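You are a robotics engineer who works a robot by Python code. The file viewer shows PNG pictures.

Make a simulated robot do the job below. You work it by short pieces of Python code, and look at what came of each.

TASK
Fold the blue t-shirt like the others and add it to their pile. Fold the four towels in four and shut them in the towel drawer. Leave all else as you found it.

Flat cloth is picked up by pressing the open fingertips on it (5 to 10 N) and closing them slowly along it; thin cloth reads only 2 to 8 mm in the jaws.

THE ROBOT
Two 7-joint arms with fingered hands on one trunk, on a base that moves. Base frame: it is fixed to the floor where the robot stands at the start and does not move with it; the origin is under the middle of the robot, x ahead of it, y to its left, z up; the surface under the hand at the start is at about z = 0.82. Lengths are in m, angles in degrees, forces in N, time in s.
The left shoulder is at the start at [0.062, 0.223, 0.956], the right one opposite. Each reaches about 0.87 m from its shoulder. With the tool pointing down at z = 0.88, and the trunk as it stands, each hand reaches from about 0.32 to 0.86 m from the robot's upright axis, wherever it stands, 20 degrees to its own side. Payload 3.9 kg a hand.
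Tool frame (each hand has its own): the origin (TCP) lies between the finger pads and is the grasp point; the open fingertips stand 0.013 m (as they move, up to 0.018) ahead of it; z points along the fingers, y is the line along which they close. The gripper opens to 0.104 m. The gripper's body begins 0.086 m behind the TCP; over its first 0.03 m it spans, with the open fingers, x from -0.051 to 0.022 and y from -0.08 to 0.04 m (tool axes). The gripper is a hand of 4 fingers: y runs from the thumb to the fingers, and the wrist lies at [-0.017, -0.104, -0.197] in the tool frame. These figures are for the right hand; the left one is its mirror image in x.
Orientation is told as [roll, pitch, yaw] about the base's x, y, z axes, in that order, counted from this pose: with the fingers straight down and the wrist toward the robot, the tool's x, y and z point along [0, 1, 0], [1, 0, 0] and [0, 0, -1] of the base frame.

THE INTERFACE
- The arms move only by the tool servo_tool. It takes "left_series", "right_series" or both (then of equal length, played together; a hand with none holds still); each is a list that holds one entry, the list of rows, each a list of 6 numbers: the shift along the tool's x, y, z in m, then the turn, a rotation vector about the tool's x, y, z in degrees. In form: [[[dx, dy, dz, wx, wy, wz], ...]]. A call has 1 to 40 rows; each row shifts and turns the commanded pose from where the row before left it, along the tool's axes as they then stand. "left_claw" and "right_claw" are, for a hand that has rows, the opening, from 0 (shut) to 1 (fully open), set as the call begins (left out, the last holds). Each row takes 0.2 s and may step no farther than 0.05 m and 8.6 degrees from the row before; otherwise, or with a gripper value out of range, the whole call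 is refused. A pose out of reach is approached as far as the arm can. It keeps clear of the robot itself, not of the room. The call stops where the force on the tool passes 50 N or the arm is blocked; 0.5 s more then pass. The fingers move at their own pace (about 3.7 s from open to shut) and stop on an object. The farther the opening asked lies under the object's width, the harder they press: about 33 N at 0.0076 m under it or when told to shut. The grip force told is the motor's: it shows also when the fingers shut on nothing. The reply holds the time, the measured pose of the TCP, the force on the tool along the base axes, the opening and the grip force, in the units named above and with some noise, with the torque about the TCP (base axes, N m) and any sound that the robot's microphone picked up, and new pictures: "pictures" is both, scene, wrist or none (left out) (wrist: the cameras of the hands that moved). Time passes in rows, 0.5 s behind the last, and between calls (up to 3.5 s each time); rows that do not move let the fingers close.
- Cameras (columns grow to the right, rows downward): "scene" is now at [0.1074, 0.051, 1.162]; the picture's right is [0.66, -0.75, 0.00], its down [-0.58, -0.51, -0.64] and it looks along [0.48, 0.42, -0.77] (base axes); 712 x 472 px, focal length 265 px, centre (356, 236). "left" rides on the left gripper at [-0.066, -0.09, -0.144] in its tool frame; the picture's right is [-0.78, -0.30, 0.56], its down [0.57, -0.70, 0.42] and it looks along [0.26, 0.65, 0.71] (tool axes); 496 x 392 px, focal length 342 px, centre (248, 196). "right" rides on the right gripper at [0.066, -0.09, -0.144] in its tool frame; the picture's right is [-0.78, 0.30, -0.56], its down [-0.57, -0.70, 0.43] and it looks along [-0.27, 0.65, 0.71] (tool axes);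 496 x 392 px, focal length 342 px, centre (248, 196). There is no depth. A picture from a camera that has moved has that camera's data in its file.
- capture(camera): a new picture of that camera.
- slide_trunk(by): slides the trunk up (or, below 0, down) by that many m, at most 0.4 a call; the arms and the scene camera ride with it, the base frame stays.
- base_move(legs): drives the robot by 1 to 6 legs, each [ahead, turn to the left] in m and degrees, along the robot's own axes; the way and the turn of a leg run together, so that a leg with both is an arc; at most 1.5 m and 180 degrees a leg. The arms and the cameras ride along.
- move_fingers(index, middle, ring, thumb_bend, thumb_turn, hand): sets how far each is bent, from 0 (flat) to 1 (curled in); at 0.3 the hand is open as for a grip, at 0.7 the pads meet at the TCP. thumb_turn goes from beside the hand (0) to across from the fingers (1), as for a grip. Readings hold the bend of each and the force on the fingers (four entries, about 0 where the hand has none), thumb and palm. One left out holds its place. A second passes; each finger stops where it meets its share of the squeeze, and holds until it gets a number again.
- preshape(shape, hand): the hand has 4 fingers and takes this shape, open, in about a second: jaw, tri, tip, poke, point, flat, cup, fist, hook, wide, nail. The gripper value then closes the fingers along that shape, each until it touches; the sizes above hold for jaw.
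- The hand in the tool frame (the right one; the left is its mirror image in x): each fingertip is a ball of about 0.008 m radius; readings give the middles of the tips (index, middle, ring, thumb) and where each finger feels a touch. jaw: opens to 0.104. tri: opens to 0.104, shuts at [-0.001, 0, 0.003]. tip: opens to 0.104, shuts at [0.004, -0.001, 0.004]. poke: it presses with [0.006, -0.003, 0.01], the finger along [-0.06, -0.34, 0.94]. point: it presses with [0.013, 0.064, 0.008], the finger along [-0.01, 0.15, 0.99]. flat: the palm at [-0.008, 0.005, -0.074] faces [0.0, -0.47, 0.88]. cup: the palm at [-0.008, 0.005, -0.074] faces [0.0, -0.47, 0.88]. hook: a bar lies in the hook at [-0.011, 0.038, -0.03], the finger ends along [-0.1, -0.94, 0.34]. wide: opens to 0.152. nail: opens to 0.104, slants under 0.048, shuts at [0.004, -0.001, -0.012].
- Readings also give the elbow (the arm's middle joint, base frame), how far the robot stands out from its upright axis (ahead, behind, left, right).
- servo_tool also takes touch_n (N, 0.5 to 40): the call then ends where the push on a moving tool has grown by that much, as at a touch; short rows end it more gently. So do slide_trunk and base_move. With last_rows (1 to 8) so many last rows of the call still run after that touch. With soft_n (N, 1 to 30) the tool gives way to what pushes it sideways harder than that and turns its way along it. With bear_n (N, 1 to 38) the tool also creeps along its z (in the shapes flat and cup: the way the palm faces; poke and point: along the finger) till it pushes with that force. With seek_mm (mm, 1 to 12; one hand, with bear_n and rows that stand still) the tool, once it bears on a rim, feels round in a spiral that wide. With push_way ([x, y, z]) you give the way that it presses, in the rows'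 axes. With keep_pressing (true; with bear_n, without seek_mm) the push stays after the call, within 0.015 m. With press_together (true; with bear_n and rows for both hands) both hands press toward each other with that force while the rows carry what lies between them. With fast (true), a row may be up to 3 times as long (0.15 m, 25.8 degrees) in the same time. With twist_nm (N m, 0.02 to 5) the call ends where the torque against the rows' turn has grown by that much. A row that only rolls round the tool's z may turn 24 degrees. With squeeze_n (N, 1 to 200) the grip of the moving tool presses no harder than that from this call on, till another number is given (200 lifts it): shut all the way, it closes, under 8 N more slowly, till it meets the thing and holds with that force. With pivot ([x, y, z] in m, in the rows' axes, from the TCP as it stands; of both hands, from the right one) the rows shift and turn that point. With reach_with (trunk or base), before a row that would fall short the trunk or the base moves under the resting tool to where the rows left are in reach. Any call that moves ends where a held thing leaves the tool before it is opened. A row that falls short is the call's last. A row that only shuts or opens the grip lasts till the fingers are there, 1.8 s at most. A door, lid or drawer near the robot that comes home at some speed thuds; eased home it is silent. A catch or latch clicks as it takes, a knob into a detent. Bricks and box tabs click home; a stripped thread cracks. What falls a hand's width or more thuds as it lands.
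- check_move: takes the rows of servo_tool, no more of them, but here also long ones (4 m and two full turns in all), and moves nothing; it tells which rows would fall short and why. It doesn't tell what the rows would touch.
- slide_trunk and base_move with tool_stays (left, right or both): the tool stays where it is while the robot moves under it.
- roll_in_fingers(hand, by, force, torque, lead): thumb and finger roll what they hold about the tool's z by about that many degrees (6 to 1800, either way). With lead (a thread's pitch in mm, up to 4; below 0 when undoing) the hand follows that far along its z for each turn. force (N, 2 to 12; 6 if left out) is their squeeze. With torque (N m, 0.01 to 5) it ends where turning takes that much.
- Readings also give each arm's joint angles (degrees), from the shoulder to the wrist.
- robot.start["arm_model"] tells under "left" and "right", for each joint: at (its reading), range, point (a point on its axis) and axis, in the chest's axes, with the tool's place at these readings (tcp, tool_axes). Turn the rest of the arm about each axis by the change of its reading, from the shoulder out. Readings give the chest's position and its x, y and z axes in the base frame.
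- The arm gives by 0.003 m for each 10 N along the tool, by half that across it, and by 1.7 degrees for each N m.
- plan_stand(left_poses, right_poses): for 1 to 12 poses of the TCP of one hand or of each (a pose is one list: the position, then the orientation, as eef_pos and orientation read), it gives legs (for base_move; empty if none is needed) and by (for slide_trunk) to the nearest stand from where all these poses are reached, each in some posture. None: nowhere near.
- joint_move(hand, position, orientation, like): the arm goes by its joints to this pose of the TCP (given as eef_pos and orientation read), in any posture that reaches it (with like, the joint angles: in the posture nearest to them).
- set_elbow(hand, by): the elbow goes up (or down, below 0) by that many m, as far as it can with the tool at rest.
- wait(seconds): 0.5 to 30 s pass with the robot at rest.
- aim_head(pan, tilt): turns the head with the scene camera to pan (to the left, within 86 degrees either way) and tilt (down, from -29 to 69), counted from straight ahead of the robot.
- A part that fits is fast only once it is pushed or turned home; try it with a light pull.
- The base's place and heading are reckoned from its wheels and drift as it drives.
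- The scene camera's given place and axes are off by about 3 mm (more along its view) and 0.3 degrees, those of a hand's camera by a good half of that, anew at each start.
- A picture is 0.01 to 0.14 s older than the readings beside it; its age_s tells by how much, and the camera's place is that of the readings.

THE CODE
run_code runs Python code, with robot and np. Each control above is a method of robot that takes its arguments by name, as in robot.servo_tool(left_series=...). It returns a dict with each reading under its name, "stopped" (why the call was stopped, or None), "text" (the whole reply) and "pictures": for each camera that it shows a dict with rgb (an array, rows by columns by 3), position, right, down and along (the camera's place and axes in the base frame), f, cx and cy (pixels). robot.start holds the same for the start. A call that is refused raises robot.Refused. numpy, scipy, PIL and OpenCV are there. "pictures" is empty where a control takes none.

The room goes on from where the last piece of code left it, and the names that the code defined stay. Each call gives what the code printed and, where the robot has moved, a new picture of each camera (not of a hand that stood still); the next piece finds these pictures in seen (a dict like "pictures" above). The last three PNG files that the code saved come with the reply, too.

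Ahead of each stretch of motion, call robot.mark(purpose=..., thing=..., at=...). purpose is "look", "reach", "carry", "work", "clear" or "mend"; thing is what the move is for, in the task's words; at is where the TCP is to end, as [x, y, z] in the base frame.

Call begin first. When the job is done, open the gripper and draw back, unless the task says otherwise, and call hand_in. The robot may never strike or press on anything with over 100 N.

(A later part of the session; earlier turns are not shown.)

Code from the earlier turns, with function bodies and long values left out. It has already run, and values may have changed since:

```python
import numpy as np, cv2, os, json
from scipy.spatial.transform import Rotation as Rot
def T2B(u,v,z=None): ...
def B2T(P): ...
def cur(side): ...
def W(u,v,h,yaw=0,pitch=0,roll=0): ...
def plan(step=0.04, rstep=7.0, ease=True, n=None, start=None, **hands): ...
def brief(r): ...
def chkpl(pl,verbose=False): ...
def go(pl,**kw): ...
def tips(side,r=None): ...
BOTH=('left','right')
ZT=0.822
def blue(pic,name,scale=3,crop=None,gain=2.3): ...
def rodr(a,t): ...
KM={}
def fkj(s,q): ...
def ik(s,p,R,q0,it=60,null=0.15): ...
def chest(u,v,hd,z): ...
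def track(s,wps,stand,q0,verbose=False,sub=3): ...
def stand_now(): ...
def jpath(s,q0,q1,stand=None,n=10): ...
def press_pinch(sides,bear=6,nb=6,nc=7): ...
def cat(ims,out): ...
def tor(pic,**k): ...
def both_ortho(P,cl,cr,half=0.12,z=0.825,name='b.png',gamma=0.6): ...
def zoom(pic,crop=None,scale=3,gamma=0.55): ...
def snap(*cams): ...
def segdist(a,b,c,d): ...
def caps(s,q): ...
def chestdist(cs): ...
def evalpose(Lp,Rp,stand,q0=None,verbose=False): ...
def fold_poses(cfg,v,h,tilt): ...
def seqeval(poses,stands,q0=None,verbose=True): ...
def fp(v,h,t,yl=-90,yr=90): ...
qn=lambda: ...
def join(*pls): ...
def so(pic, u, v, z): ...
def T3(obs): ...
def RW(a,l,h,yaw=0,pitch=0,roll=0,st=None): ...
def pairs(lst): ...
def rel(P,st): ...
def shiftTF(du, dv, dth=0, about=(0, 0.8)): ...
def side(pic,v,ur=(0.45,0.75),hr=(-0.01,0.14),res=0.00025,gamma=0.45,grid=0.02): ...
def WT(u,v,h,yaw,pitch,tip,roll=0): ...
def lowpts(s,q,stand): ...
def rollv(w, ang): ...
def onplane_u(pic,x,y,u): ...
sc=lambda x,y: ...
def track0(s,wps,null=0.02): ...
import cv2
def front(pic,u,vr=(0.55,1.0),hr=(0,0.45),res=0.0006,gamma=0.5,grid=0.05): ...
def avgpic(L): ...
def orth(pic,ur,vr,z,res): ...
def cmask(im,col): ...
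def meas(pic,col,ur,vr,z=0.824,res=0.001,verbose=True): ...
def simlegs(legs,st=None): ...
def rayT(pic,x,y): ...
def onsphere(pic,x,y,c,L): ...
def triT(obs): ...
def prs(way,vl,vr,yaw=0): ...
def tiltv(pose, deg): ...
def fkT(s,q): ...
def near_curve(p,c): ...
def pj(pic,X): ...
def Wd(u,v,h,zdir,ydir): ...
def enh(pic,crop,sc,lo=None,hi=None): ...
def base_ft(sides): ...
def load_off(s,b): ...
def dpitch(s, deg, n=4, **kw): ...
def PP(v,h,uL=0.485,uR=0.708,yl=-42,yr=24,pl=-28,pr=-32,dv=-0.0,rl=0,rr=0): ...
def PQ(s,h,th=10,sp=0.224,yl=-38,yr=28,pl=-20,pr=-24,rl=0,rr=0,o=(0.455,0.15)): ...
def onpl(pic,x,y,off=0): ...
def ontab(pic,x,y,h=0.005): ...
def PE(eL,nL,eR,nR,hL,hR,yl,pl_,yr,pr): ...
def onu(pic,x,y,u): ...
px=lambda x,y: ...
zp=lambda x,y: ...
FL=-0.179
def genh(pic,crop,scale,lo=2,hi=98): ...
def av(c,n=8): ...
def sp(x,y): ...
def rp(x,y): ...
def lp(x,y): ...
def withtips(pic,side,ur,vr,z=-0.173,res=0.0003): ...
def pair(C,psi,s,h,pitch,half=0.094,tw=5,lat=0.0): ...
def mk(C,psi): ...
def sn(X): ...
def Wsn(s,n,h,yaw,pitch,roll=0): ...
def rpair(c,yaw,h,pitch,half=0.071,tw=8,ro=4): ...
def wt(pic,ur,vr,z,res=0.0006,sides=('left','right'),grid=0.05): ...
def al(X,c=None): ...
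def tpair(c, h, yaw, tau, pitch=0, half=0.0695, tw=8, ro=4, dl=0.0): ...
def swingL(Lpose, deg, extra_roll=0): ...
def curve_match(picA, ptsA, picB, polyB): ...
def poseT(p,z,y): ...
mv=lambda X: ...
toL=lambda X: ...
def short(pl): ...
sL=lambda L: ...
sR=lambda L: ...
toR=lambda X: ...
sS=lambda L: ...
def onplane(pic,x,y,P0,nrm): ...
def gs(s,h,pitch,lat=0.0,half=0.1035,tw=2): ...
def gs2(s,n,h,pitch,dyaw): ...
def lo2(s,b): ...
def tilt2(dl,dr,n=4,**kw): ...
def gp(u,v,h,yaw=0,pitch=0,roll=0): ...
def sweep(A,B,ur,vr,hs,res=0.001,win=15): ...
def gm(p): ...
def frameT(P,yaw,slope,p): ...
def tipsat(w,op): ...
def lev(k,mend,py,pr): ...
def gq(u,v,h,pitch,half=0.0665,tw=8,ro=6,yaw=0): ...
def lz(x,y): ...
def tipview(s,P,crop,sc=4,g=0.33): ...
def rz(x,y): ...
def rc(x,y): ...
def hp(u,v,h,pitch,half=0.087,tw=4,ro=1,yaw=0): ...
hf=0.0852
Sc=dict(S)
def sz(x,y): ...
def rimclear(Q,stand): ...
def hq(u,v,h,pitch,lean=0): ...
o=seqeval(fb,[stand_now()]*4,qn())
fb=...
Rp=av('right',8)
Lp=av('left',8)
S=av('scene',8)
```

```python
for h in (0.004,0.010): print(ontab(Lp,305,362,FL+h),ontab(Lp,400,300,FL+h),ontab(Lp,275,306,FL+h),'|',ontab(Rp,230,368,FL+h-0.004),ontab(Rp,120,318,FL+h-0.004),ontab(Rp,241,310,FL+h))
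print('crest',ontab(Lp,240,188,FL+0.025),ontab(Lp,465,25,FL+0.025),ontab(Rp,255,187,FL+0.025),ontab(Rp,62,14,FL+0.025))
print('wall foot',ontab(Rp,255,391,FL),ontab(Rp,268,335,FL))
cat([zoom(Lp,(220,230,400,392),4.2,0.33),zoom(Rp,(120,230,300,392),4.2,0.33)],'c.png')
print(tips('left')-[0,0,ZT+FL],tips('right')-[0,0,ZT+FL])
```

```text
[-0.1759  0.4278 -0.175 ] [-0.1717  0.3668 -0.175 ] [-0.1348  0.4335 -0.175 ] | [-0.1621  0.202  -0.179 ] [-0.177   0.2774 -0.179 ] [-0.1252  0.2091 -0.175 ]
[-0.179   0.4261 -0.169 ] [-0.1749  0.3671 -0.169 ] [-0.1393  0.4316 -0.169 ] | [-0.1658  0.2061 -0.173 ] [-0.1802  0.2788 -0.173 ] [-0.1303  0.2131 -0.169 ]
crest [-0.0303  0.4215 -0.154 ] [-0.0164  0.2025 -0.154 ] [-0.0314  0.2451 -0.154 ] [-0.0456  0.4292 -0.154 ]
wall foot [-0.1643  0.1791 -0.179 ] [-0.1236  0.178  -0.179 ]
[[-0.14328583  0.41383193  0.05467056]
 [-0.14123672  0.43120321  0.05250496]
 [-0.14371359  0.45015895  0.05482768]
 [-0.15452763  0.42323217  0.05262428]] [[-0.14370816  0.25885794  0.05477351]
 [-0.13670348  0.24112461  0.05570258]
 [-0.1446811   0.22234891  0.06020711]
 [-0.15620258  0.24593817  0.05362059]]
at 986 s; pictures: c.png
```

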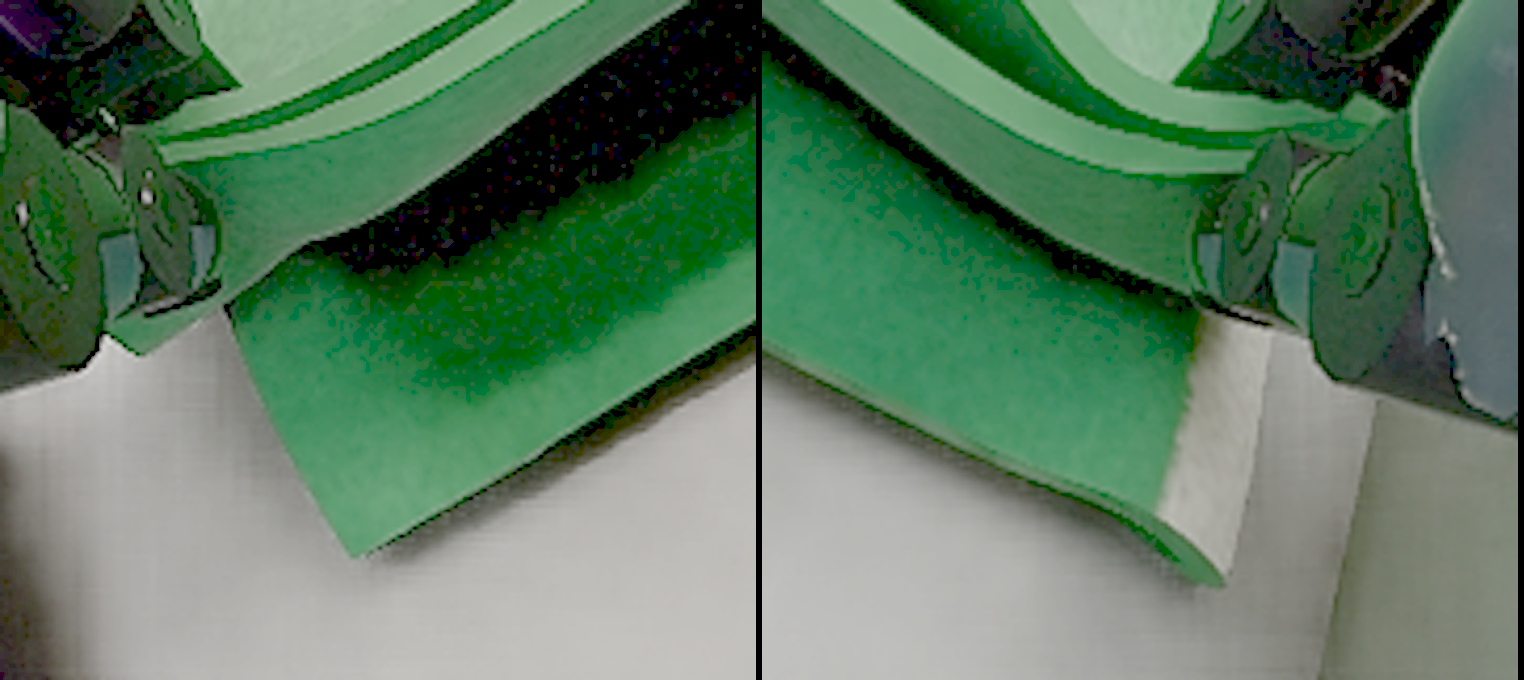

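```python
def sh(p,du=0,dv=0,dh=0): return (p[0]+np.array(T2B(du,dv,dh))-np.array(T2B(0,0,0)),p[1])
e=hq(-0.148,0.328,FL+0.036,-13,6);e=(sh(e[0],-0.004),sh(e[1],0.002,0,-0.003))
r=go(plan(left=[e[0]],right=[e[1]],step=0.007))
Rp=av('right',4);Lp=av('left',4)
cat([zoom(Lp,None,1.6,0.4),zoom(Rp,None,1.6,0.4)],'c.png')
```

```text
t=987.1 stopped=stopped in row 4 (left hand): the arm was blocked (forearm on something outside); the commanded pose is now the measured one
 L uvh=[-0.1413  0.4166 -0.1232] rpy=[ -6.4 -13.2  -2.8] F=[0.0, -0.1, 0.2] w=0.0000 g=33.5 ff=[0.1, 0.0, 0.0, 0.0, 0.0, 0.0] q=[ 14  43 -59 101 -17 -47  84] elb=[-0.51  0.71  0.94]
 R uvh=[-0.1452  0.2478 -0.1323] rpy=[ -5.7 -11.6   5.3] F=[-1.2, -0.7, -0.3] w=0.0000 g=32.9 ff=[0.1, 0.0, 0.0, 0.0, 0.1, 0.0] q=[ 47  41 -94  98  -7 -62 101] elb=[-0.41 -0.05  1.01]
 base uv=[-0.684  0.317] hd=-1.9 chest z=1.159
  | left joints allow a turn about the tool's z of: [350.0, -40.0]
  | right joints allow a turn about the tool's z of: [40.0, -280.0]
  | the left forearm leant on something, up to 52 N
  | hardest press of base, trunk or arm so far: 50 N
  | stops so far: 1
  | stopped in row 4 (left hand): the arm was blocked (forearm on something outside); the commanded pose is now the measured one
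at 987 s; hardest press of base, trunk or arm so far: 50 N; pictures: scene, right, left, c.png
```

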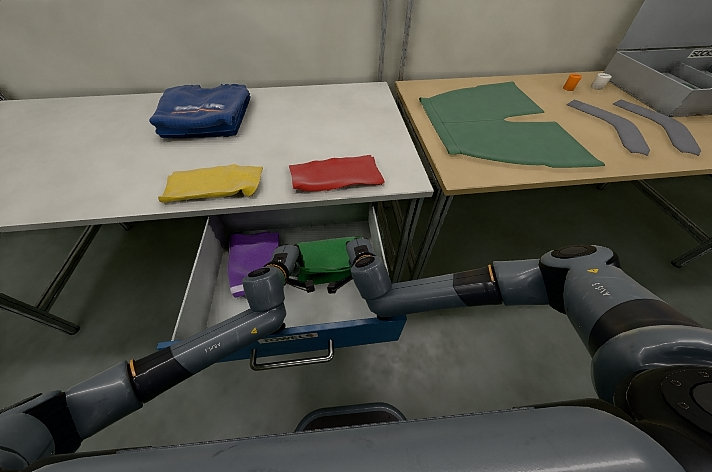

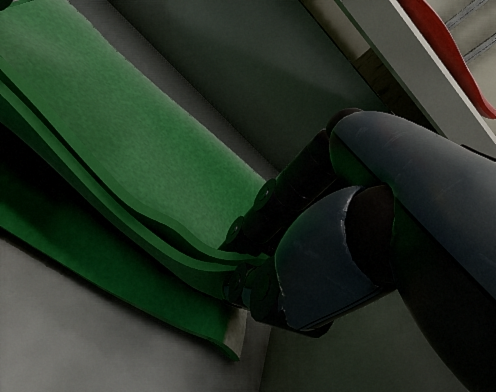

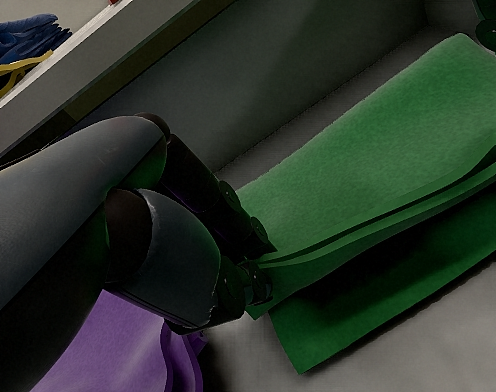

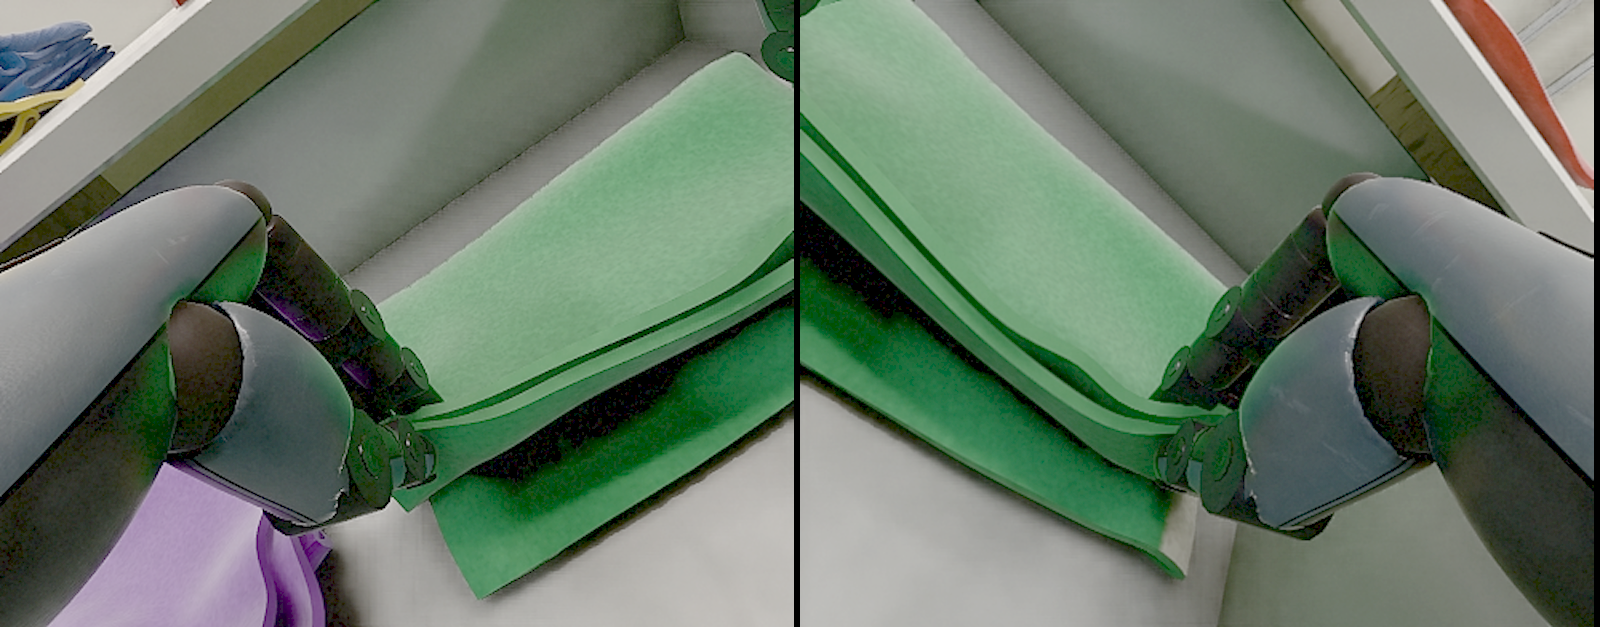

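```python
print(KM['left'].keys())
for j in robot.start['arm_model']['left']['joints'] if 'joints' in robot.start['arm_model']['left'] else [robot.start['arm_model']['left']]: print(j)
S=av('scene',10);Sc=dict(S);Sc['cx']=S['cx']-4.5;Sc['cy']=S['cy']-2.5
```

```text
dict_keys(['A', 'P', 'at', 'lo', 'hi', 'tcp', 'R'])
{'at': [-22.21, 62.97, 56.6, 132.63, 81.23, -94.71, 14.76], 'range': [[-66.0, 170.0], [-23.0, 147.0], [-147.0, 147.0], [2.0, 144.0], [-164.0, 164.0], [-115.0, 115.0], [-172.0, 172.0]], 'point': [[0.0699, 0.1534, 0.0001], [0.0621, 0.2224, 0.0016], [0.0392, 0.2984, -0.0336], [0.0078, 0.4892, -0.1005], [0.0954, 0.4892, -0.029], [0.2749, 0.4886, 0.13], [0.308, 0.4888, 0.0861]], 'axis': [[0.0, -0.9553, -0.2957], [0.9259, 0.1118, -0.361], [0.2635, -0.8756, 0.4049], [0.6239, -0.1654, -0.7638], [-0.7198, 0.2591, -0.6441], [-0.2058, -0.9657, -0.1585], [-0.6017, -0.0029, 0.7987]], 'slides': [False, False, False, False, False, False, False], 'tcp': [0.3792, 0.4727, -0.0666], 'tool_axes': [[0.0023, 1.0, 0.0054], [1.0, -0.0023, -0.0001], [-0.0001, 0.0054, -1.0]]}
at 987 s; hardest press of base, trunk or arm so far: 50 N; pictures: none, as the robot has not moved
```

```python
def caps(s,q):
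    p,R,J,pt=fkj(s,q);sg=1 if s=='right' else -1;ax=J[3:].T
    E=pt[4]+ax[4]*np.dot(pt[5]-pt[4],ax[4]);n6=(E-pt[5])/np.linalg.norm(E-pt[5])
    return [(pt[1],pt[3],0.06),(pt[3],pt[4],0.055),(pt[4],E,0.04),(E+0.012*n6,pt[5],0.04),(pt[5],p+R@np.array([-0.015*sg,-0.02,-0.09]),0.04),(p+R@np.array([-0.012*sg,0,-0.09]),p+R@np.array([-0.012*sg,0,0]),0.04),(p+R@np.array([0.066*sg,-0.09,-0.144]),p+R@np.array([0,-0.07,-0.15]),0.02)]
def rimclear(Q,stand,lim=0.06):
    cp,cR=chest(*stand);out={}
    rim={'front':([-0.358,0.165,-0.041],[-0.358,0.69,-0.041],0.009),'right':([-0.35,0.176,-0.044],[0,0.176,-0.044],0.004),'left':([-0.35,0.673,-0.044],[0,0.673,-0.044],0.004),'table':([-0.001,0,-0.004],[-0.001,1.7,-0.004],0.004)}
    for s in Q:
        C=[(cp+cR@a,cp+cR@b,r_) for a,b,r_ in caps(s,np.radians(Q[s]))]
        for k,(a,b,rr) in rim.items():
            A=np.array(T2B(a[0],a[1],ZT+a[2]));B=np.array(T2B(b[0],b[1],ZT+b[2]))
            d=[segdist(c[0],c[1],A,B)-c[2]-rr for c in C];i=int(np.argmin(d))
            if d[i]<lim: out[s[0]+k]=(round(float(d[i]),3),i)
    return out
st=stand_now();print(rimclear(qn(),st))
cp,cR=chest(*st);im=zoom(S,(100,220,620,420),2.8,0.5).copy()
for s in BOTH:
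    for a,b_,r_ in caps(s,np.radians(qn()[s])):
        A=B2T(cp+cR@a)-[0,0,ZT];B=B2T(cp+cR@b_)-[0,0,ZT];print(s,A.round(3),B.round(3))
        for X in (A,B):
            d=np.dot(T2B(X[0],X[1],X[2]+ZT)-S['position'],S['along'])
            if d>0.1: cv2.circle(im,tuple(((pj(Sc,X)+0.5-[100,220])*2.8).astype(int)),int(2.8*265*r_/d),(255,255,0),1)
cat([im],'a.png')
```

```text
{'lfront': (-0.004, 3), 'rfront': (-0.007, 3), 'rright': (0.009, 3)}
left [-0.599  0.54   0.338] [-0.51   0.712  0.121]
left [-0.51   0.712  0.121] [-0.443  0.639  0.065]
left [-0.443  0.639  0.065] [-0.324  0.453 -0.005]
left [-0.332  0.452 -0.014] [-0.284  0.461  0.042]
left [-0.284  0.461  0.042] [-0.179  0.443 -0.042]
left [-0.16   0.439 -0.037] [-0.139  0.428 -0.124]
left [-0.265  0.372  0.003] [-0.242  0.437  0.006]
right [-0.603  0.096  0.343] [-0.407 -0.053  0.188]
right [-0.407 -0.053  0.188] [-0.367  0.024  0.116]
right [-0.367  0.024  0.116] [-0.325  0.218 -0.003]
right [-0.332  0.215 -0.012] [-0.286  0.237  0.041]
right [-0.286  0.237  0.041] [-0.182  0.238 -0.046]
right [-0.162  0.243 -0.042] [-0.143  0.235 -0.13 ]
right [-0.267  0.316 -0.016] [-0.244  0.253  0.001]
at 987 s; hardest press of base, trunk or arm so far: 50 N; pictures: a.png
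```

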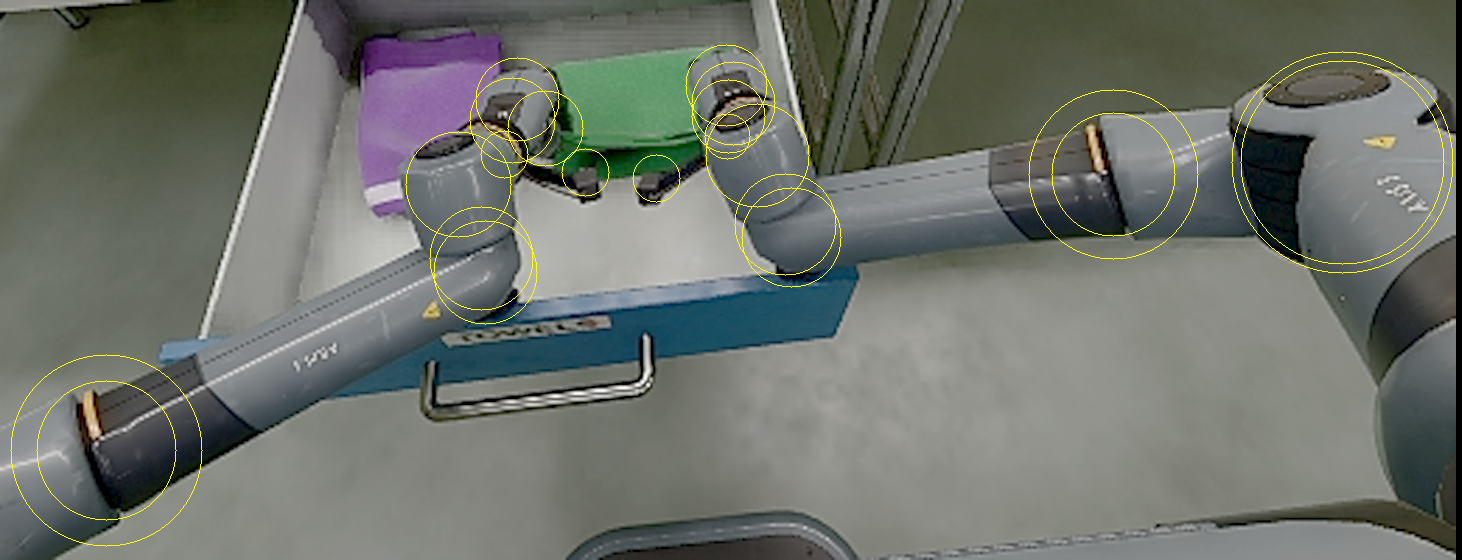

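```python
def hq2(u,v,h,pitch,lean=6):
    e=hq(u,v,h,pitch,lean);return (sh(e[0],-0.003),sh(e[1],0.002,0,-0.003))
for pt_ in (0,4,8):
    ps=[hq2(-0.141,0.332,-0.123,-7),hq2(-0.142,0.331,-0.126,pt_),hq2(-0.146,0.328,FL+0.036,pt_),hq2(-0.16,0.328,FL+0.04,pt_)]
    o=seqeval(ps,[st]*4,qn(),False)
    print(pt_,[rimclear(x['q'],st) for x in o],[round(float(x['da']),3) for x in o])
```

```text
0 [{'lfront': (0.012, 3), 'rfront': (0.013, 3), 'rright': (0.014, 4)}, {'lfront': (0.041, 3), 'rfront': (0.04, 3), 'rright': (0.019, 4)}, {'lfront': (0.022, 3), 'rfront': (0.024, 3), 'rright': (0.014, 4)}, {'lfront': (0.014, 3), 'rfront': (0.019, 3), 'rright': (0.014, 4)}] [0.019, 0.019, 0.019, 0.019]
4 [{'lfront': (0.012, 3), 'rfront': (0.013, 3), 'rright': (0.014, 4)}, {'lfront': (0.054, 3), 'rfront': (0.054, 3), 'rright': (0.022, 4)}, {'lfront': (0.037, 3), 'rfront': (0.038, 3), 'rright': (0.016, 4)}, {'lfront': (0.035, 3), 'rfront': (0.04, 3), 'rright': (0.016, 4)}] [0.019, 0.019, 0.019, 0.019]
8 [{'lfront': (0.012, 3), 'rfront': (0.013, 3), 'rright': (0.014, 4)}, {'rright': (0.026, 4)}, {'lfront': (0.052, 3), 'rfront': (0.053, 3), 'rright': (0.012, 4)}, {'lfront': (0.048, 3), 'rfront': (0.053, 3), 'rright': (0.013, 4)}] [0.019, 0.019, 0.019, 0.019]
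at 987 s; hardest press of base, trunk or arm so far: 50 N; pictures: none, as the robot has not moved
```

```python
ps=[hq2(-0.140,0.332,-0.121,-6),hq2(-0.142,0.331,-0.124,4),hq2(-0.147,0.328,FL+0.038,4)]
robot.mark(purpose='mend',thing='green towel',at=list(map(float,ps[-1][1][0])))
r=go(plan(left=[p[0] for p in ps[:2]],right=[p[1] for p in ps[:2]],step=0.008,rstep=4))
print(rimclear(qn(),stand_now()))
```

```text
t=989.3 stopped=None
 L uvh=[-0.1462  0.4159 -0.1223] rpy=[-7.5  3.  -4.5] F=[0.5, -0.9, 0.5] w=0.0000 g=32.7 ff=[0.0, 0.0, 0.0, 0.1, 0.0, 0.1] q=[ 24  46 -61 104  14 -54  71] elb=[-0.47  0.72  0.97]
 R uvh=[-0.141   0.2464 -0.1253] rpy=[-4.5  4.3  3.7] F=[-0.5, 0.1, -0.3] w=0.0000 g=33.1 ff=[0.1, 0.0, 0.0, 0.1, 0.0, 0.0] q=[ 53  41 -91  98  21 -61  87] elb=[-0.39 -0.04  1.04]
 base uv=[-0.684  0.317] hd=-1.9 chest z=1.161
  | left joints allow a turn about the tool's z of: [50.0, -40.0]
  | right joints allow a turn about the tool's z of: [40.0, -50.0]
  | hardest press of base, trunk or arm so far: 50 N
  | stops so far: 1
{'lfront': (0.054, 3), 'rfront': (0.056, 3), 'rright': (0.02, 5)}
at 989 s; hardest press of base, trunk or arm so far: 50 N; pictures: scene, right, left
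```

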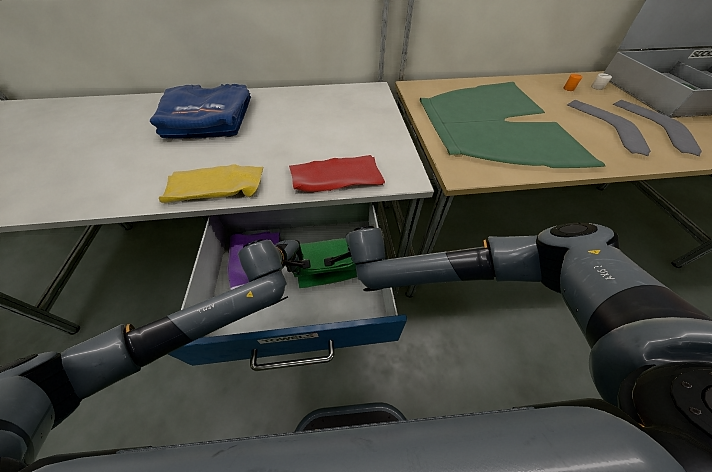

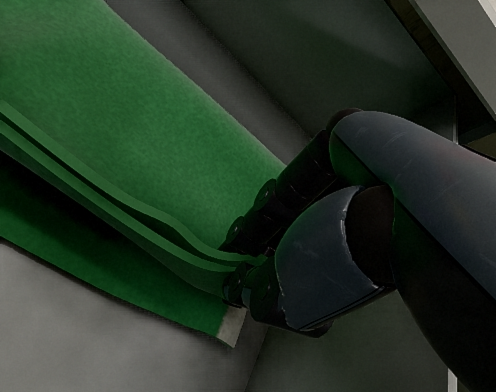

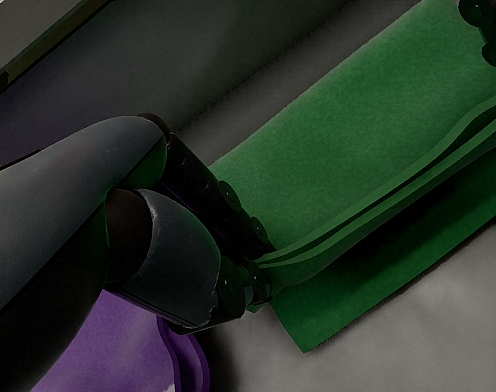

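```python
o=evalpose(*ps[-1],stand_now(),qn());c=rimclear(o['q'],stand_now());print(c)
assert not r['stopped'] and min([v[0] for k,v in c.items() if 'front' in k]+[1])>0.025
robot.mark(purpose='work',thing='green towel',at=list(map(float,ps[-1][1][0])))
r=go(plan(left=[ps[-1][0]],right=[ps[-1][1]],step=0.006))
print(rimclear(qn(),stand_now()))
Rp=av('right',4);Lp=av('left',4)
cat([zoom(Lp,None,1.6,0.4),zoom(Rp,None,1.6,0.4)],'c.png')
```

```text
{'lfront': (0.038, 3), 'rfront': (0.038, 3), 'rright': (0.019, 4)}
t=990.9 stopped=None
 L uvh=[-0.1498  0.4136 -0.1402] rpy=[-7.5  3.5 -4.5] F=[0.2, -1.3, 2.6] w=0.0000 g=32.9 ff=[0.0, 0.1, 0.0, 0.0, 0.1, 0.0] q=[ 24  44 -61 101  13 -52  71] elb=[-0.47  0.71  0.96]
 R uvh=[-0.1449  0.2434 -0.1438] rpy=[-4.9  4.3  3.7] F=[-1.6, 0.5, 0.9] w=0.0000 g=33.0 ff=[0.0, 0.0, 0.1, 0.1, 0.0, 0.0] q=[ 52  40 -92  95  19 -60  88] elb=[-0.39 -0.04  1.03]
 base uv=[-0.684  0.317] hd=-1.9 chest z=1.161
  | left joints allow a turn about the tool's z of: [50.0, -40.0]
  | right joints allow a turn about the tool's z of: [40.0, -50.0]
  | hardest press of base, trunk or arm so far: 50 N
  | stops so far: 1
{'lfront': (0.039, 3), 'rfront': (0.039, 3), 'rright': (0.015, 4)}
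at 991 s; hardest press of base, trunk or arm so far: 50 N; pictures: scene, right, left, c.png
```

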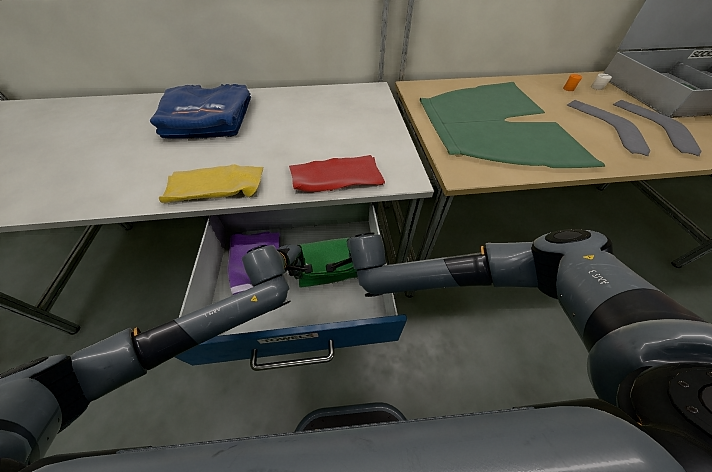

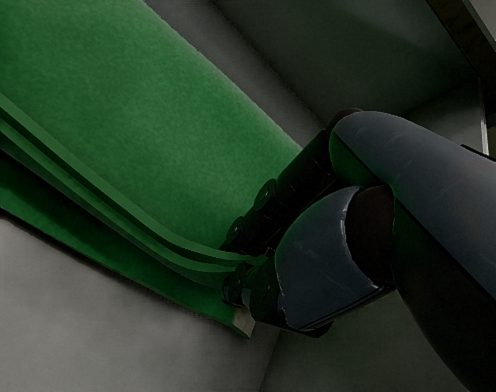

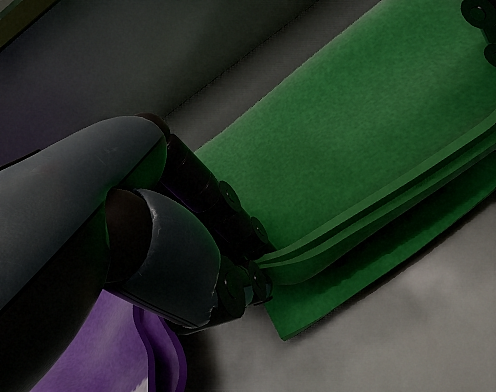

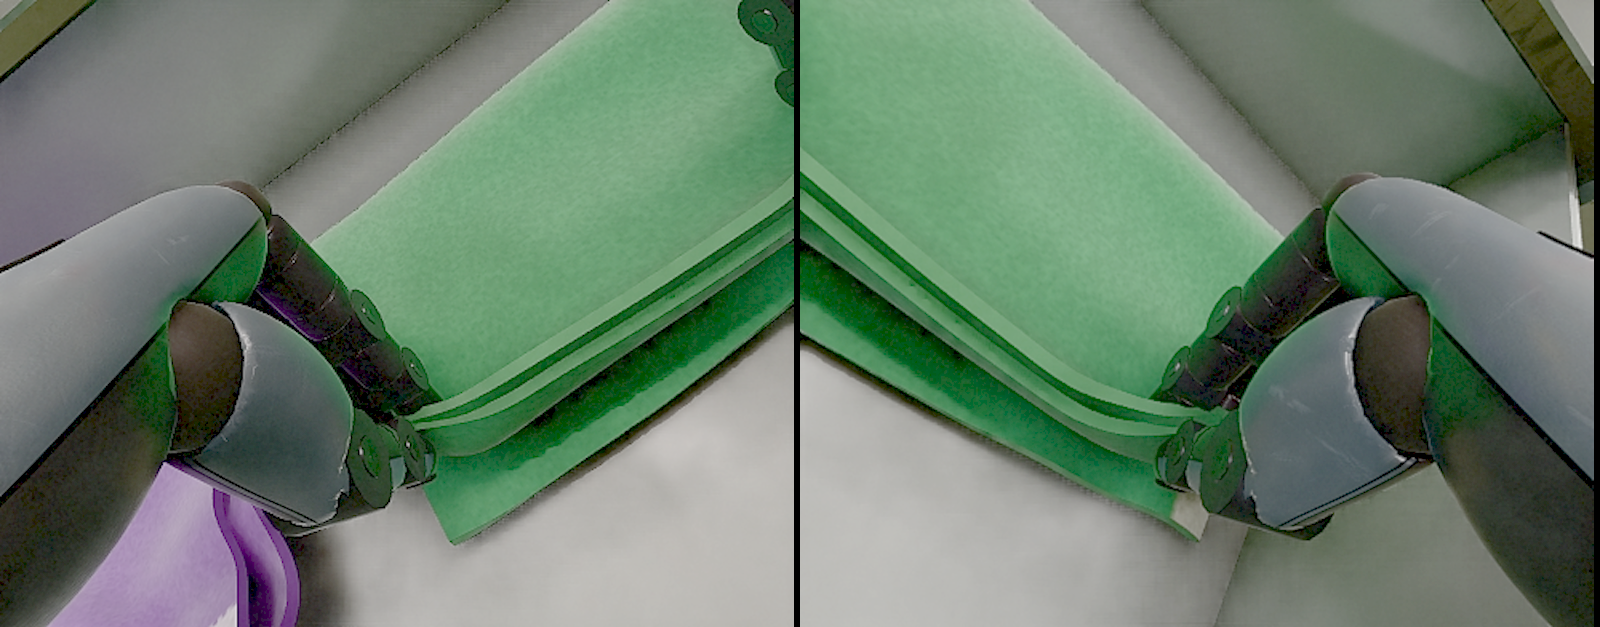

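```python
Lc,Rc=cur('left'),cur('right')
robot.mark(purpose='clear',thing='green towel',at=list(map(float,sh(Rc,-0.01,0.01,0.14)[0])))
pl=plan(left=[sh(Lc,-0.014,0,0.005)],right=[sh(Rc,-0.014,0,0.005)],n=5,ease=False)
p2=plan(left=[sh(Lc,-0.02,0,0.04),sh(Lc,-0.02,0.012,0.11)],right=[sh(Rc,-0.02,0.003,0.04),sh(Rc,-0.02,0.008,0.11)],step=0.018,start={s:pl[s][-1] for s in pl})
r=go(join(pl,p2),lc=0.3,rc=0.3)
Rp=av('right',8);Lp=av('left',8);S=av('scene',12)
cat([zoom(S,(220,190,420,350),5,0.45)],'a.png')
cat([zoom(Lp,None,1.6,0.4),zoom(Rp,None,1.6,0.4)],'c.png')
```

```text
t=993.8 stopped=None
 L uvh=[-0.1695  0.4258 -0.0309] rpy=[-7.1  3.6 -4.5] F=[0.1, -0.4, 0.6] w=0.0321 g=0.0 ff=[0.0, 0.0, 0.0, 0.1, 0.1, 0.0] q=[ 25  55 -55 122  22 -65  70] elb=[-0.47  0.75  1.01]
 R uvh=[-0.165   0.2511 -0.0342] rpy=[-5.   4.5  3.7] F=[-1.0, -0.6, -0.5] w=0.0312 g=0.2 ff=[0.1, 0.0, 0.1, 0.1, 0.0, 0.0] q=[ 58  48 -86 115  28 -72  86] elb=[-0.38 -0.07  1.08]
 base uv=[-0.684  0.317] hd=-1.9 chest z=1.160
  | left joints allow a turn about the tool's z of: [230.0, -40.0]
  | right joints allow a turn about the tool's z of: [40.0, -230.0]
  | hardest press of base, trunk or arm so far: 50 N
  | stops so far: 1
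at 994 s; hardest press of base, trunk or arm so far: 50 N; pictures: scene, right, left, a.png, c.png
```

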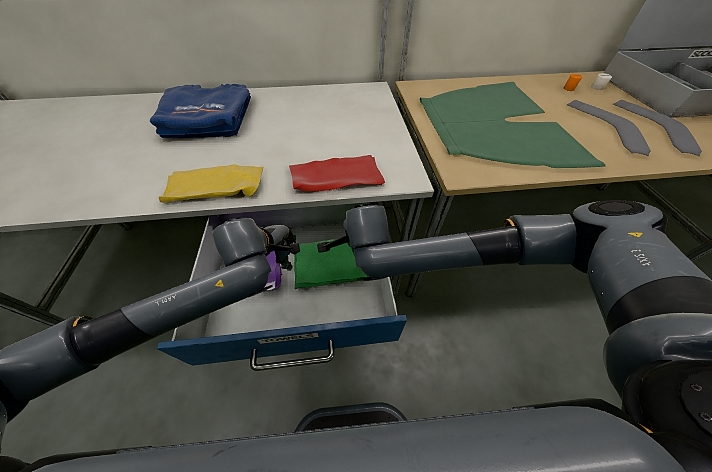

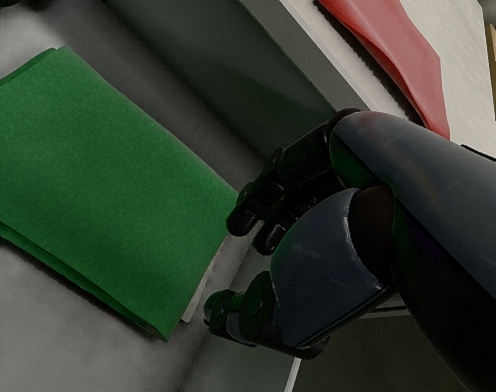

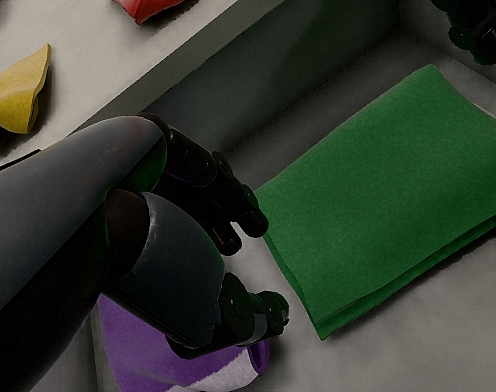

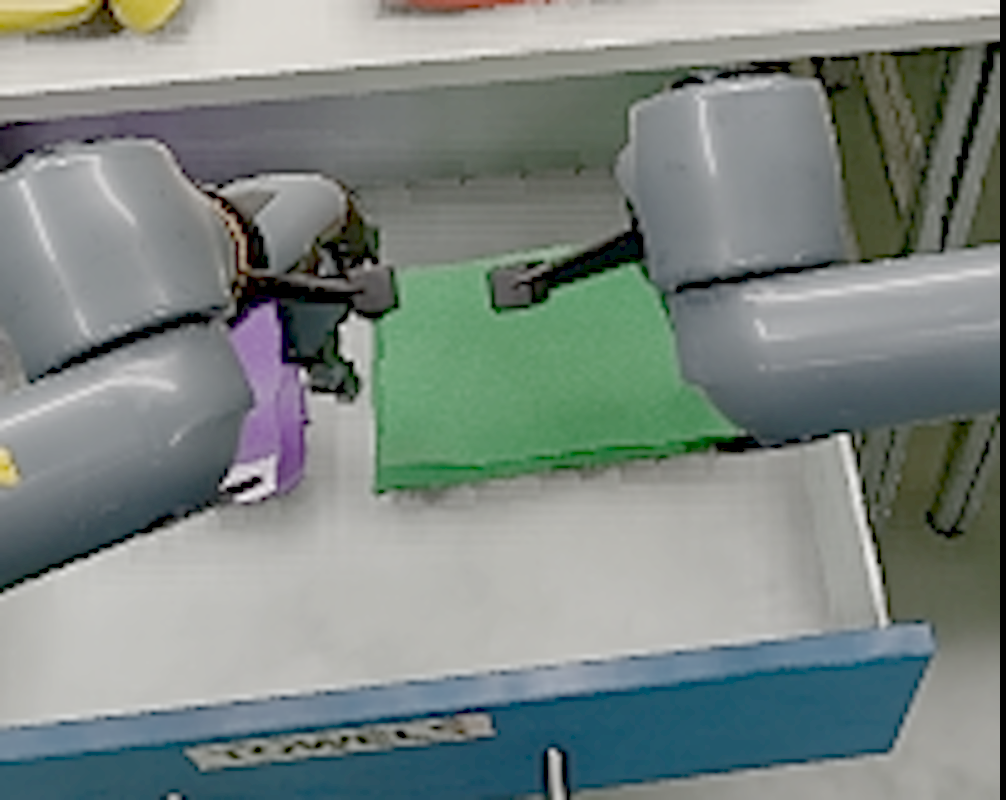

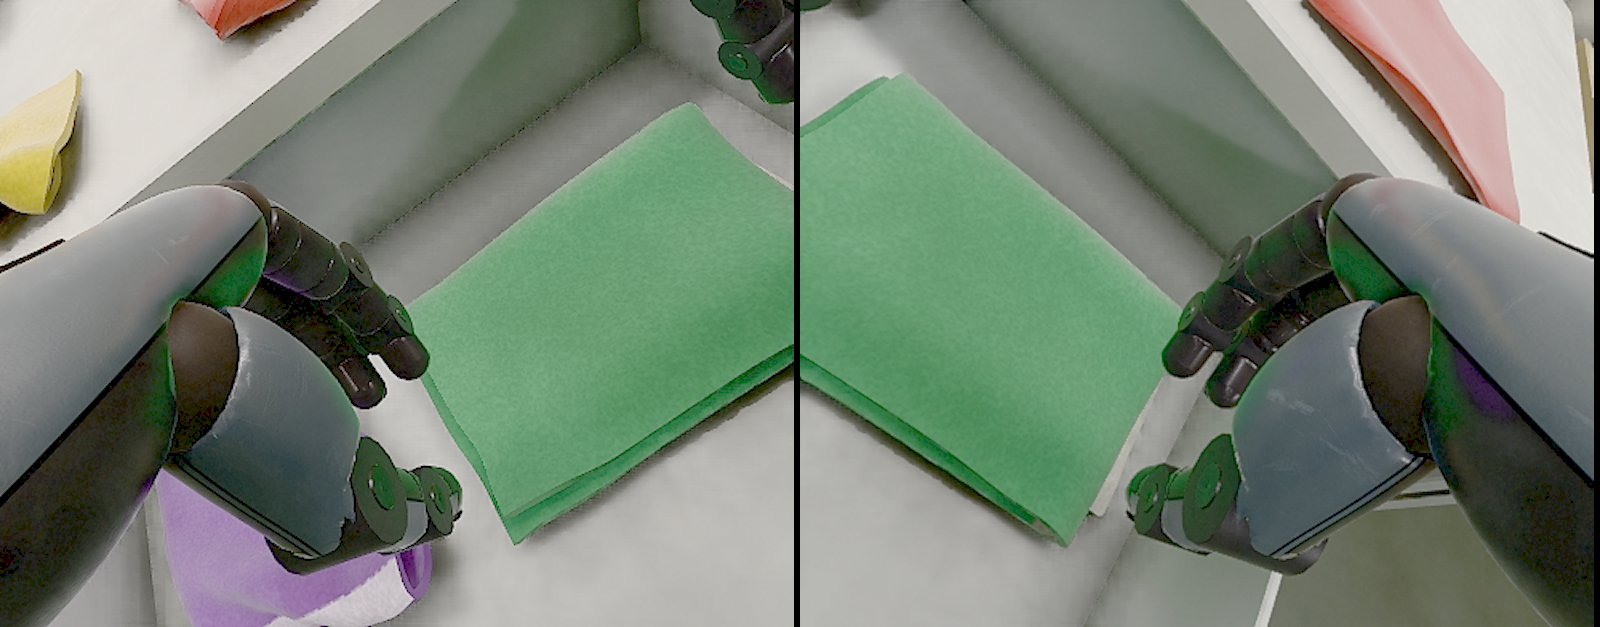

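```python
print('green',ontab(Lp,322,340,FL+0.008),ontab(Lp,315,324,FL+0.022),ontab(Rp,167,341,FL+0.018),ontab(Rp,189,322,FL+0.006),ontab(Lp,434,64,FL+0.025),ontab(Rp,65,46,FL+0.025))
print('purple',ontab(Lp,262,372,FL+0.015),ontab(Lp,268,345,FL+0.03))
print('back wall foot',ontab(Lp,400,28,FL),ontab(Lp,235,148,FL),ontab(Rp,200,105,FL),'right wall foot',ontab(Rp,180,391,FL),ontab(Rp,235,295,FL))
S=av('scene',16);Sc=dict(S);Sc['cx']=S['cx']-4.5;Sc['cy']=S['cy']-2.5
cat([tor(Sc,ur=(-0.03,0.27),vr=(0.1,0.87),z=ZT+0.008,res=0.0006,gamma=0.6,grid=0.05)],'a.png')
cat([zoom(S,(150,145,400,210),5,0.5)],'b.png')
```

```text
green [-0.1869  0.4371 -0.171 ] [-0.1772  0.4333 -0.157 ] [-0.188   0.2173 -0.161 ] [-0.1629  0.2034 -0.173 ] [-0.0322  0.2064 -0.154 ] [-0.0467  0.4312 -0.154 ]
purple [-0.1853  0.4929 -0.164 ] [-0.1739  0.4738 -0.149 ]
back wall foot [ 0.0615  0.1757 -0.179 ] [ 0.0618  0.4176 -0.179 ] [ 0.0415  0.3179 -0.179 ] right wall foot [-0.2093  0.1787 -0.179 ] [-0.1138  0.1711 -0.179 ]
at 994 s; hardest press of base, trunk or arm so far: 50 N; pictures: a.png, b.png
```

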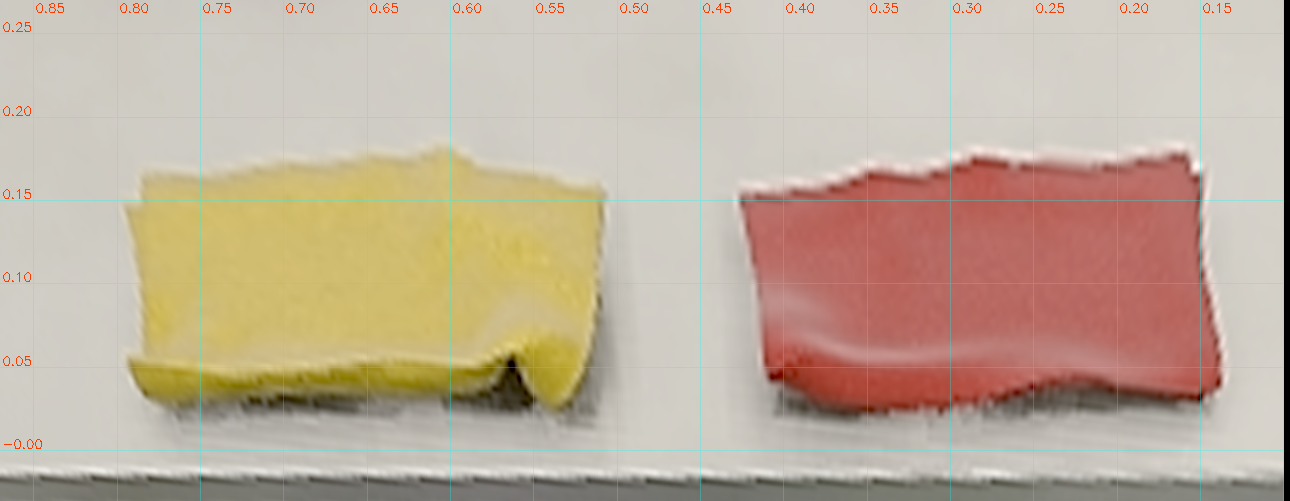

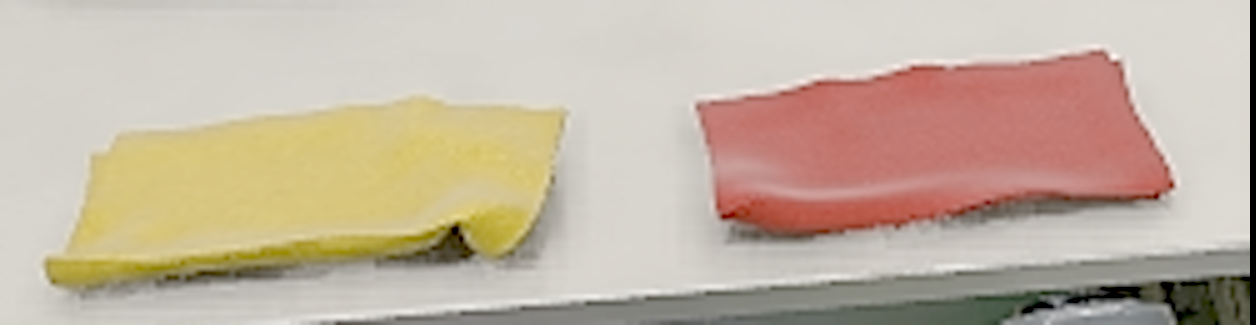

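```python
LAY=[(0,0.175,10),(0.015,0.150,28),(0.045,0.128,42),(0.08,0.110,46),(0.125,0.090,46),(0.17,0.066,44),(0.19,0.05,38),(0.205,0.034,30)]
def laypath(side,vend,u=-0.27,sc=1.0):
    d=1 if side=='right' else -1
    return [W(u,vend-d*(0.205-s)*sc,FL+h,90*d,p) for s,h,p in LAY]
def one(side,ws,stand,q0):
    o=seqeval([((w,None) if side=='left' else (None,w)) for w in ws],[stand]*len(ws),q0,False)
    cl=[rimclear(x['q'],stand,1) for x in o];keys=cl[0].keys()
    return o,dict(err=round(max(float(x['err']) for x in o),3),mg=min(round(x['mg']) for x in o),dc=round(min(float(x['dc']) for x in o),3),**{k:min(c[k] for c in cl) for k in keys if min(c[k] for c in cl)[0]<0.06})
for side,vp,vends in (('right',0.283,(0.555,0.39)),('left',0.655,(0.29,0.455))):
  d=1 if side=='right' else -1
  for bu in (-0.54,-0.58):
    o,res=one(side,[W(0.0,vp,0.15,45*d),W(0.10,vp,0.08,90*d),W(0.10,vp,0.014,90*d),W(0.08,vp,0.17,90*d)],(bu,0.32,-1.9,1.16),qn());print(side,'pinch',bu,res)
  q1=o[-1]['q']
  for vend in vends:
    for bu in (-0.58,-0.66,-0.74):
      ws=laypath(side,vend);ws=[W(-0.15,(vp+vend-d*0.2)/2,0.15,90*d)]+ws
      o2,res=one(side,ws,(bu,0.32,-1.9,1.16),q1);print('   ',vend,bu,res,o2[-1]['q'][side].astype(int).tolist())
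```

```text
right pinch -0.54 {'err': 0.0, 'mg': 22, 'dc': 0.066}
right pinch -0.58 {'err': 0.0, 'mg': 31, 'dc': 0.05}
    0.555 -0.58 {'err': 0.0, 'mg': 4, 'dc': -0.013, 'rfront': (0.042, 6), 'rleft': (0.029, 5)} [65, -16, -97, 66, 64, -64, 10]
    0.555 -0.66 {'err': 0.005, 'mg': 0, 'dc': -0.02, 'rfront': (0.044, 6), 'rleft': (0.031, 5)} [68, -22, -93, 44, 73, -61, -8]
    0.555 -0.74 {'err': 0.039, 'mg': 0, 'dc': -0.018, 'rfront': (0.044, 5), 'rleft': (0.058, 5)} [76, -23, -101, 32, 92, -55, -19]
    0.39 -0.58 {'err': 0.0, 'mg': 0, 'dc': 0.043, 'rfront': (0.043, 5), 'rright': (-0.011, 5)} [59, 18, -99, 104, 51, -66, 15]
    0.39 -0.66 {'err': 0.0, 'mg': 10, 'dc': 0.042, 'rfront': (0.042, 6), 'rright': (-0.012, 5)} [60, 17, -93, 92, 59, -65, 2]
    0.39 -0.74 {'err': 0.0, 'mg': 27, 'dc': 0.034, 'rfront': (0.046, 5), 'rright': (-0.017, 5)} [62, 11, -87, 74, 66, -64, -13]
left pinch -0.54 {'err': 0.0, 'mg': 20, 'dc': 0.091}
left pinch -0.58 {'err': 0.012, 'mg': 0, 'dc': 0.074}
    0.29 -0.58 {'err': 0.227, 'mg': 0, 'dc': -0.021, 'lright': (-0.001, 3), 'lleft': (0.044, 5), 'ltable': (0.038, 3)} [48, -23, 147, 2, -164, -55, -45]
    0.29 -0.66 {'err': 0.181, 'mg': 0, 'dc': -0.016, 'lright': (-0.006, 3), 'ltable': (0.042, 4)} [54, -23, 147, 2, -164, -55, -44]
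    0.29 -0.74 {'err': 0.111, 'mg': 0, 'dc': -0.021, 'lright': (0.014, 4)} [66, -23, 22, 2, -15, -67, -55]
    0.455 -0.58 {'err': 0.162, 'mg': 0, 'dc': -0.007, 'lfront': (0.058, 5), 'lleft': (-0.026, 5)} [89, -23, 147, 92, -67, -70, -154]
    0.455 -0.66 {'err': 0.126, 'mg': 0, 'dc': -0.006, 'lfront': (0.052, 5), 'lleft': (-0.015, 5)} [92, -23, 147, 77, -80, -63, -134]
    0.455 -0.74 {'err': 0.078, 'mg': 0, 'dc': -0.006, 'lfront': (0.057, 5), 'lleft': (-0.009, 5)} [92, -23, 147, 65, -90, -57, -118]
at 994 s; hardest press of base, trunk or arm so far: 50 N; pictures: none, as the robot has not moved
```

```python
LAY2=[(-0.385,0.075,25),(-0.36,0.03,38),(-0.32,-0.005,46),(-0.295,-0.05,50),(-0.283,-0.095,50),(-0.265,-0.122,46),(-0.245,-0.136,38),(-0.228,FL+0.036,30)]
def both(ps,stand,q0):
    o=seqeval(ps,[stand]*len(ps),q0,False);cl=[rimclear(x['q'],stand,1) for x in o]
    return o,dict(err=round(max(float(x['err']) for x in o),3),mg=[round(x['mg']) for x in o],dc=round(min(float(x['dc']) for x in o),3),da=round(min(float(x['da']) for x in o),3),**{k:min(c[k] for c in cl) for k in cl[0] if min(c[k] for c in cl)[0]<0.06})
for bu in (-0.53,-0.55):
    ps=[(W(-0.02,0.58,0.12,-30),W(-0.02,0.26,0.12,30)),(W(0.06,0.65,0.10,-70),W(0.06,0.28,0.10,70)),(W(0.10,0.655,0.06,-90),W(0.098,0.28,0.06,92)),(W(0.10,0.655,0.014,-90),W(0.098,0.28,0.014,92)),(W(0.08,0.655,0.16,-90),W(0.08,0.28,0.16,92))]
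    o,res=both(ps,(bu,0.315,-1.9,1.16),qn());print(bu,res,o[3]['q'])
q1=o[-1]['q']
for bu in (-0.72,-0.76,-0.80):
  for cz in (1.16,1.08):
    ps=[(W(bu+0.55,0.6,0.15,-40),W(bu+0.55,0.28,0.15,40)),(W(-0.3,0.56,0.15,0,15),W(-0.3,0.275,0.15,0,15))]+[(W(u,0.56,h,0,p),W(u,0.275,h,0,p)) for u,h,p in LAY2]
    o,res=both(ps,(bu,0.325,-1.9,cz),q1);print(bu,cz,res)
```

```text
-0.53 {'err': 0.0, 'mg': [11, 44, 26, 29, 21], 'dc': 0.068, 'da': 0.256} {'left': array([ 50.,  54., -39.,  56., 105., -86., -85.]), 'right': array([ 65.,  32., -60.,  68., 101., -65., -56.])}
-0.55 {'err': 0.0, 'mg': [15, 42, 25, 27, 20], 'dc': 0.062, 'da': 0.256} {'left': array([ 56.,  49., -40.,  43., 103., -88., -90.]), 'right': array([ 67.,  27., -58.,  58., 101., -68., -61.])}
-0.72 1.16 {'err': 0.036, 'mg': [23, 0, 0, 4, 20, 33, 38, 43, 45, 43], 'dc': 0.069, 'da': 0.113, 'lfront': (0.003, 5), 'lleft': (0.052, 4), 'rfront': (0.009, 5), 'rright': (0.036, 4)}
-0.72 1.08 {'err': 0.063, 'mg': [24, 0, 0, 5, 5, 0, 0, 0, 0, 0], 'dc': 0.075, 'da': 0.113, 'lfront': (0.004, 5), 'lleft': (0.034, 5), 'rfront': (0.009, 5), 'rright': (0.041, 4)}
-0.76 1.16 {'err': 0.004, 'mg': [23, 3, 0, 12, 29, 34, 38, 43, 50, 52], 'dc': 0.062, 'da': 0.113, 'lfront': (0.007, 5), 'lleft': (0.053, 4), 'rfront': (0.01, 5), 'rright': (0.036, 4)}
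-0.76 1.08 {'err': 0.018, 'mg': [24, 5, 0, 8, 24, 31, 34, 39, 44, 41], 'dc': 0.072, 'da': 0.113, 'lfront': (-0.0, 5), 'lleft': (0.049, 4), 'rfront': (0.012, 5), 'rright': (0.039, 5)}
-0.8 1.16 {'err': 0.0, 'mg': [23, 11, 2, 20, 33, 33, 37, 42, 46, 48], 'dc': 0.053, 'da': 0.113, 'lfront': (0.004, 5), 'lleft': (0.048, 4), 'rfront': (0.011, 5), 'rright': (0.035, 4)}
-0.8 1.08 {'err': 0.0, 'mg': [24, 13, 1, 16, 30, 30, 34, 39, 46, 50], 'dc': 0.065, 'da': 0.113, 'lfront': (0.009, 5), 'lleft': (0.05, 4), 'rfront': (0.019, 5), 'rright': (0.035, 4)}
at 994 s; hardest press of base, trunk or arm so far: 50 N; pictures: none, as the robot has not moved
```

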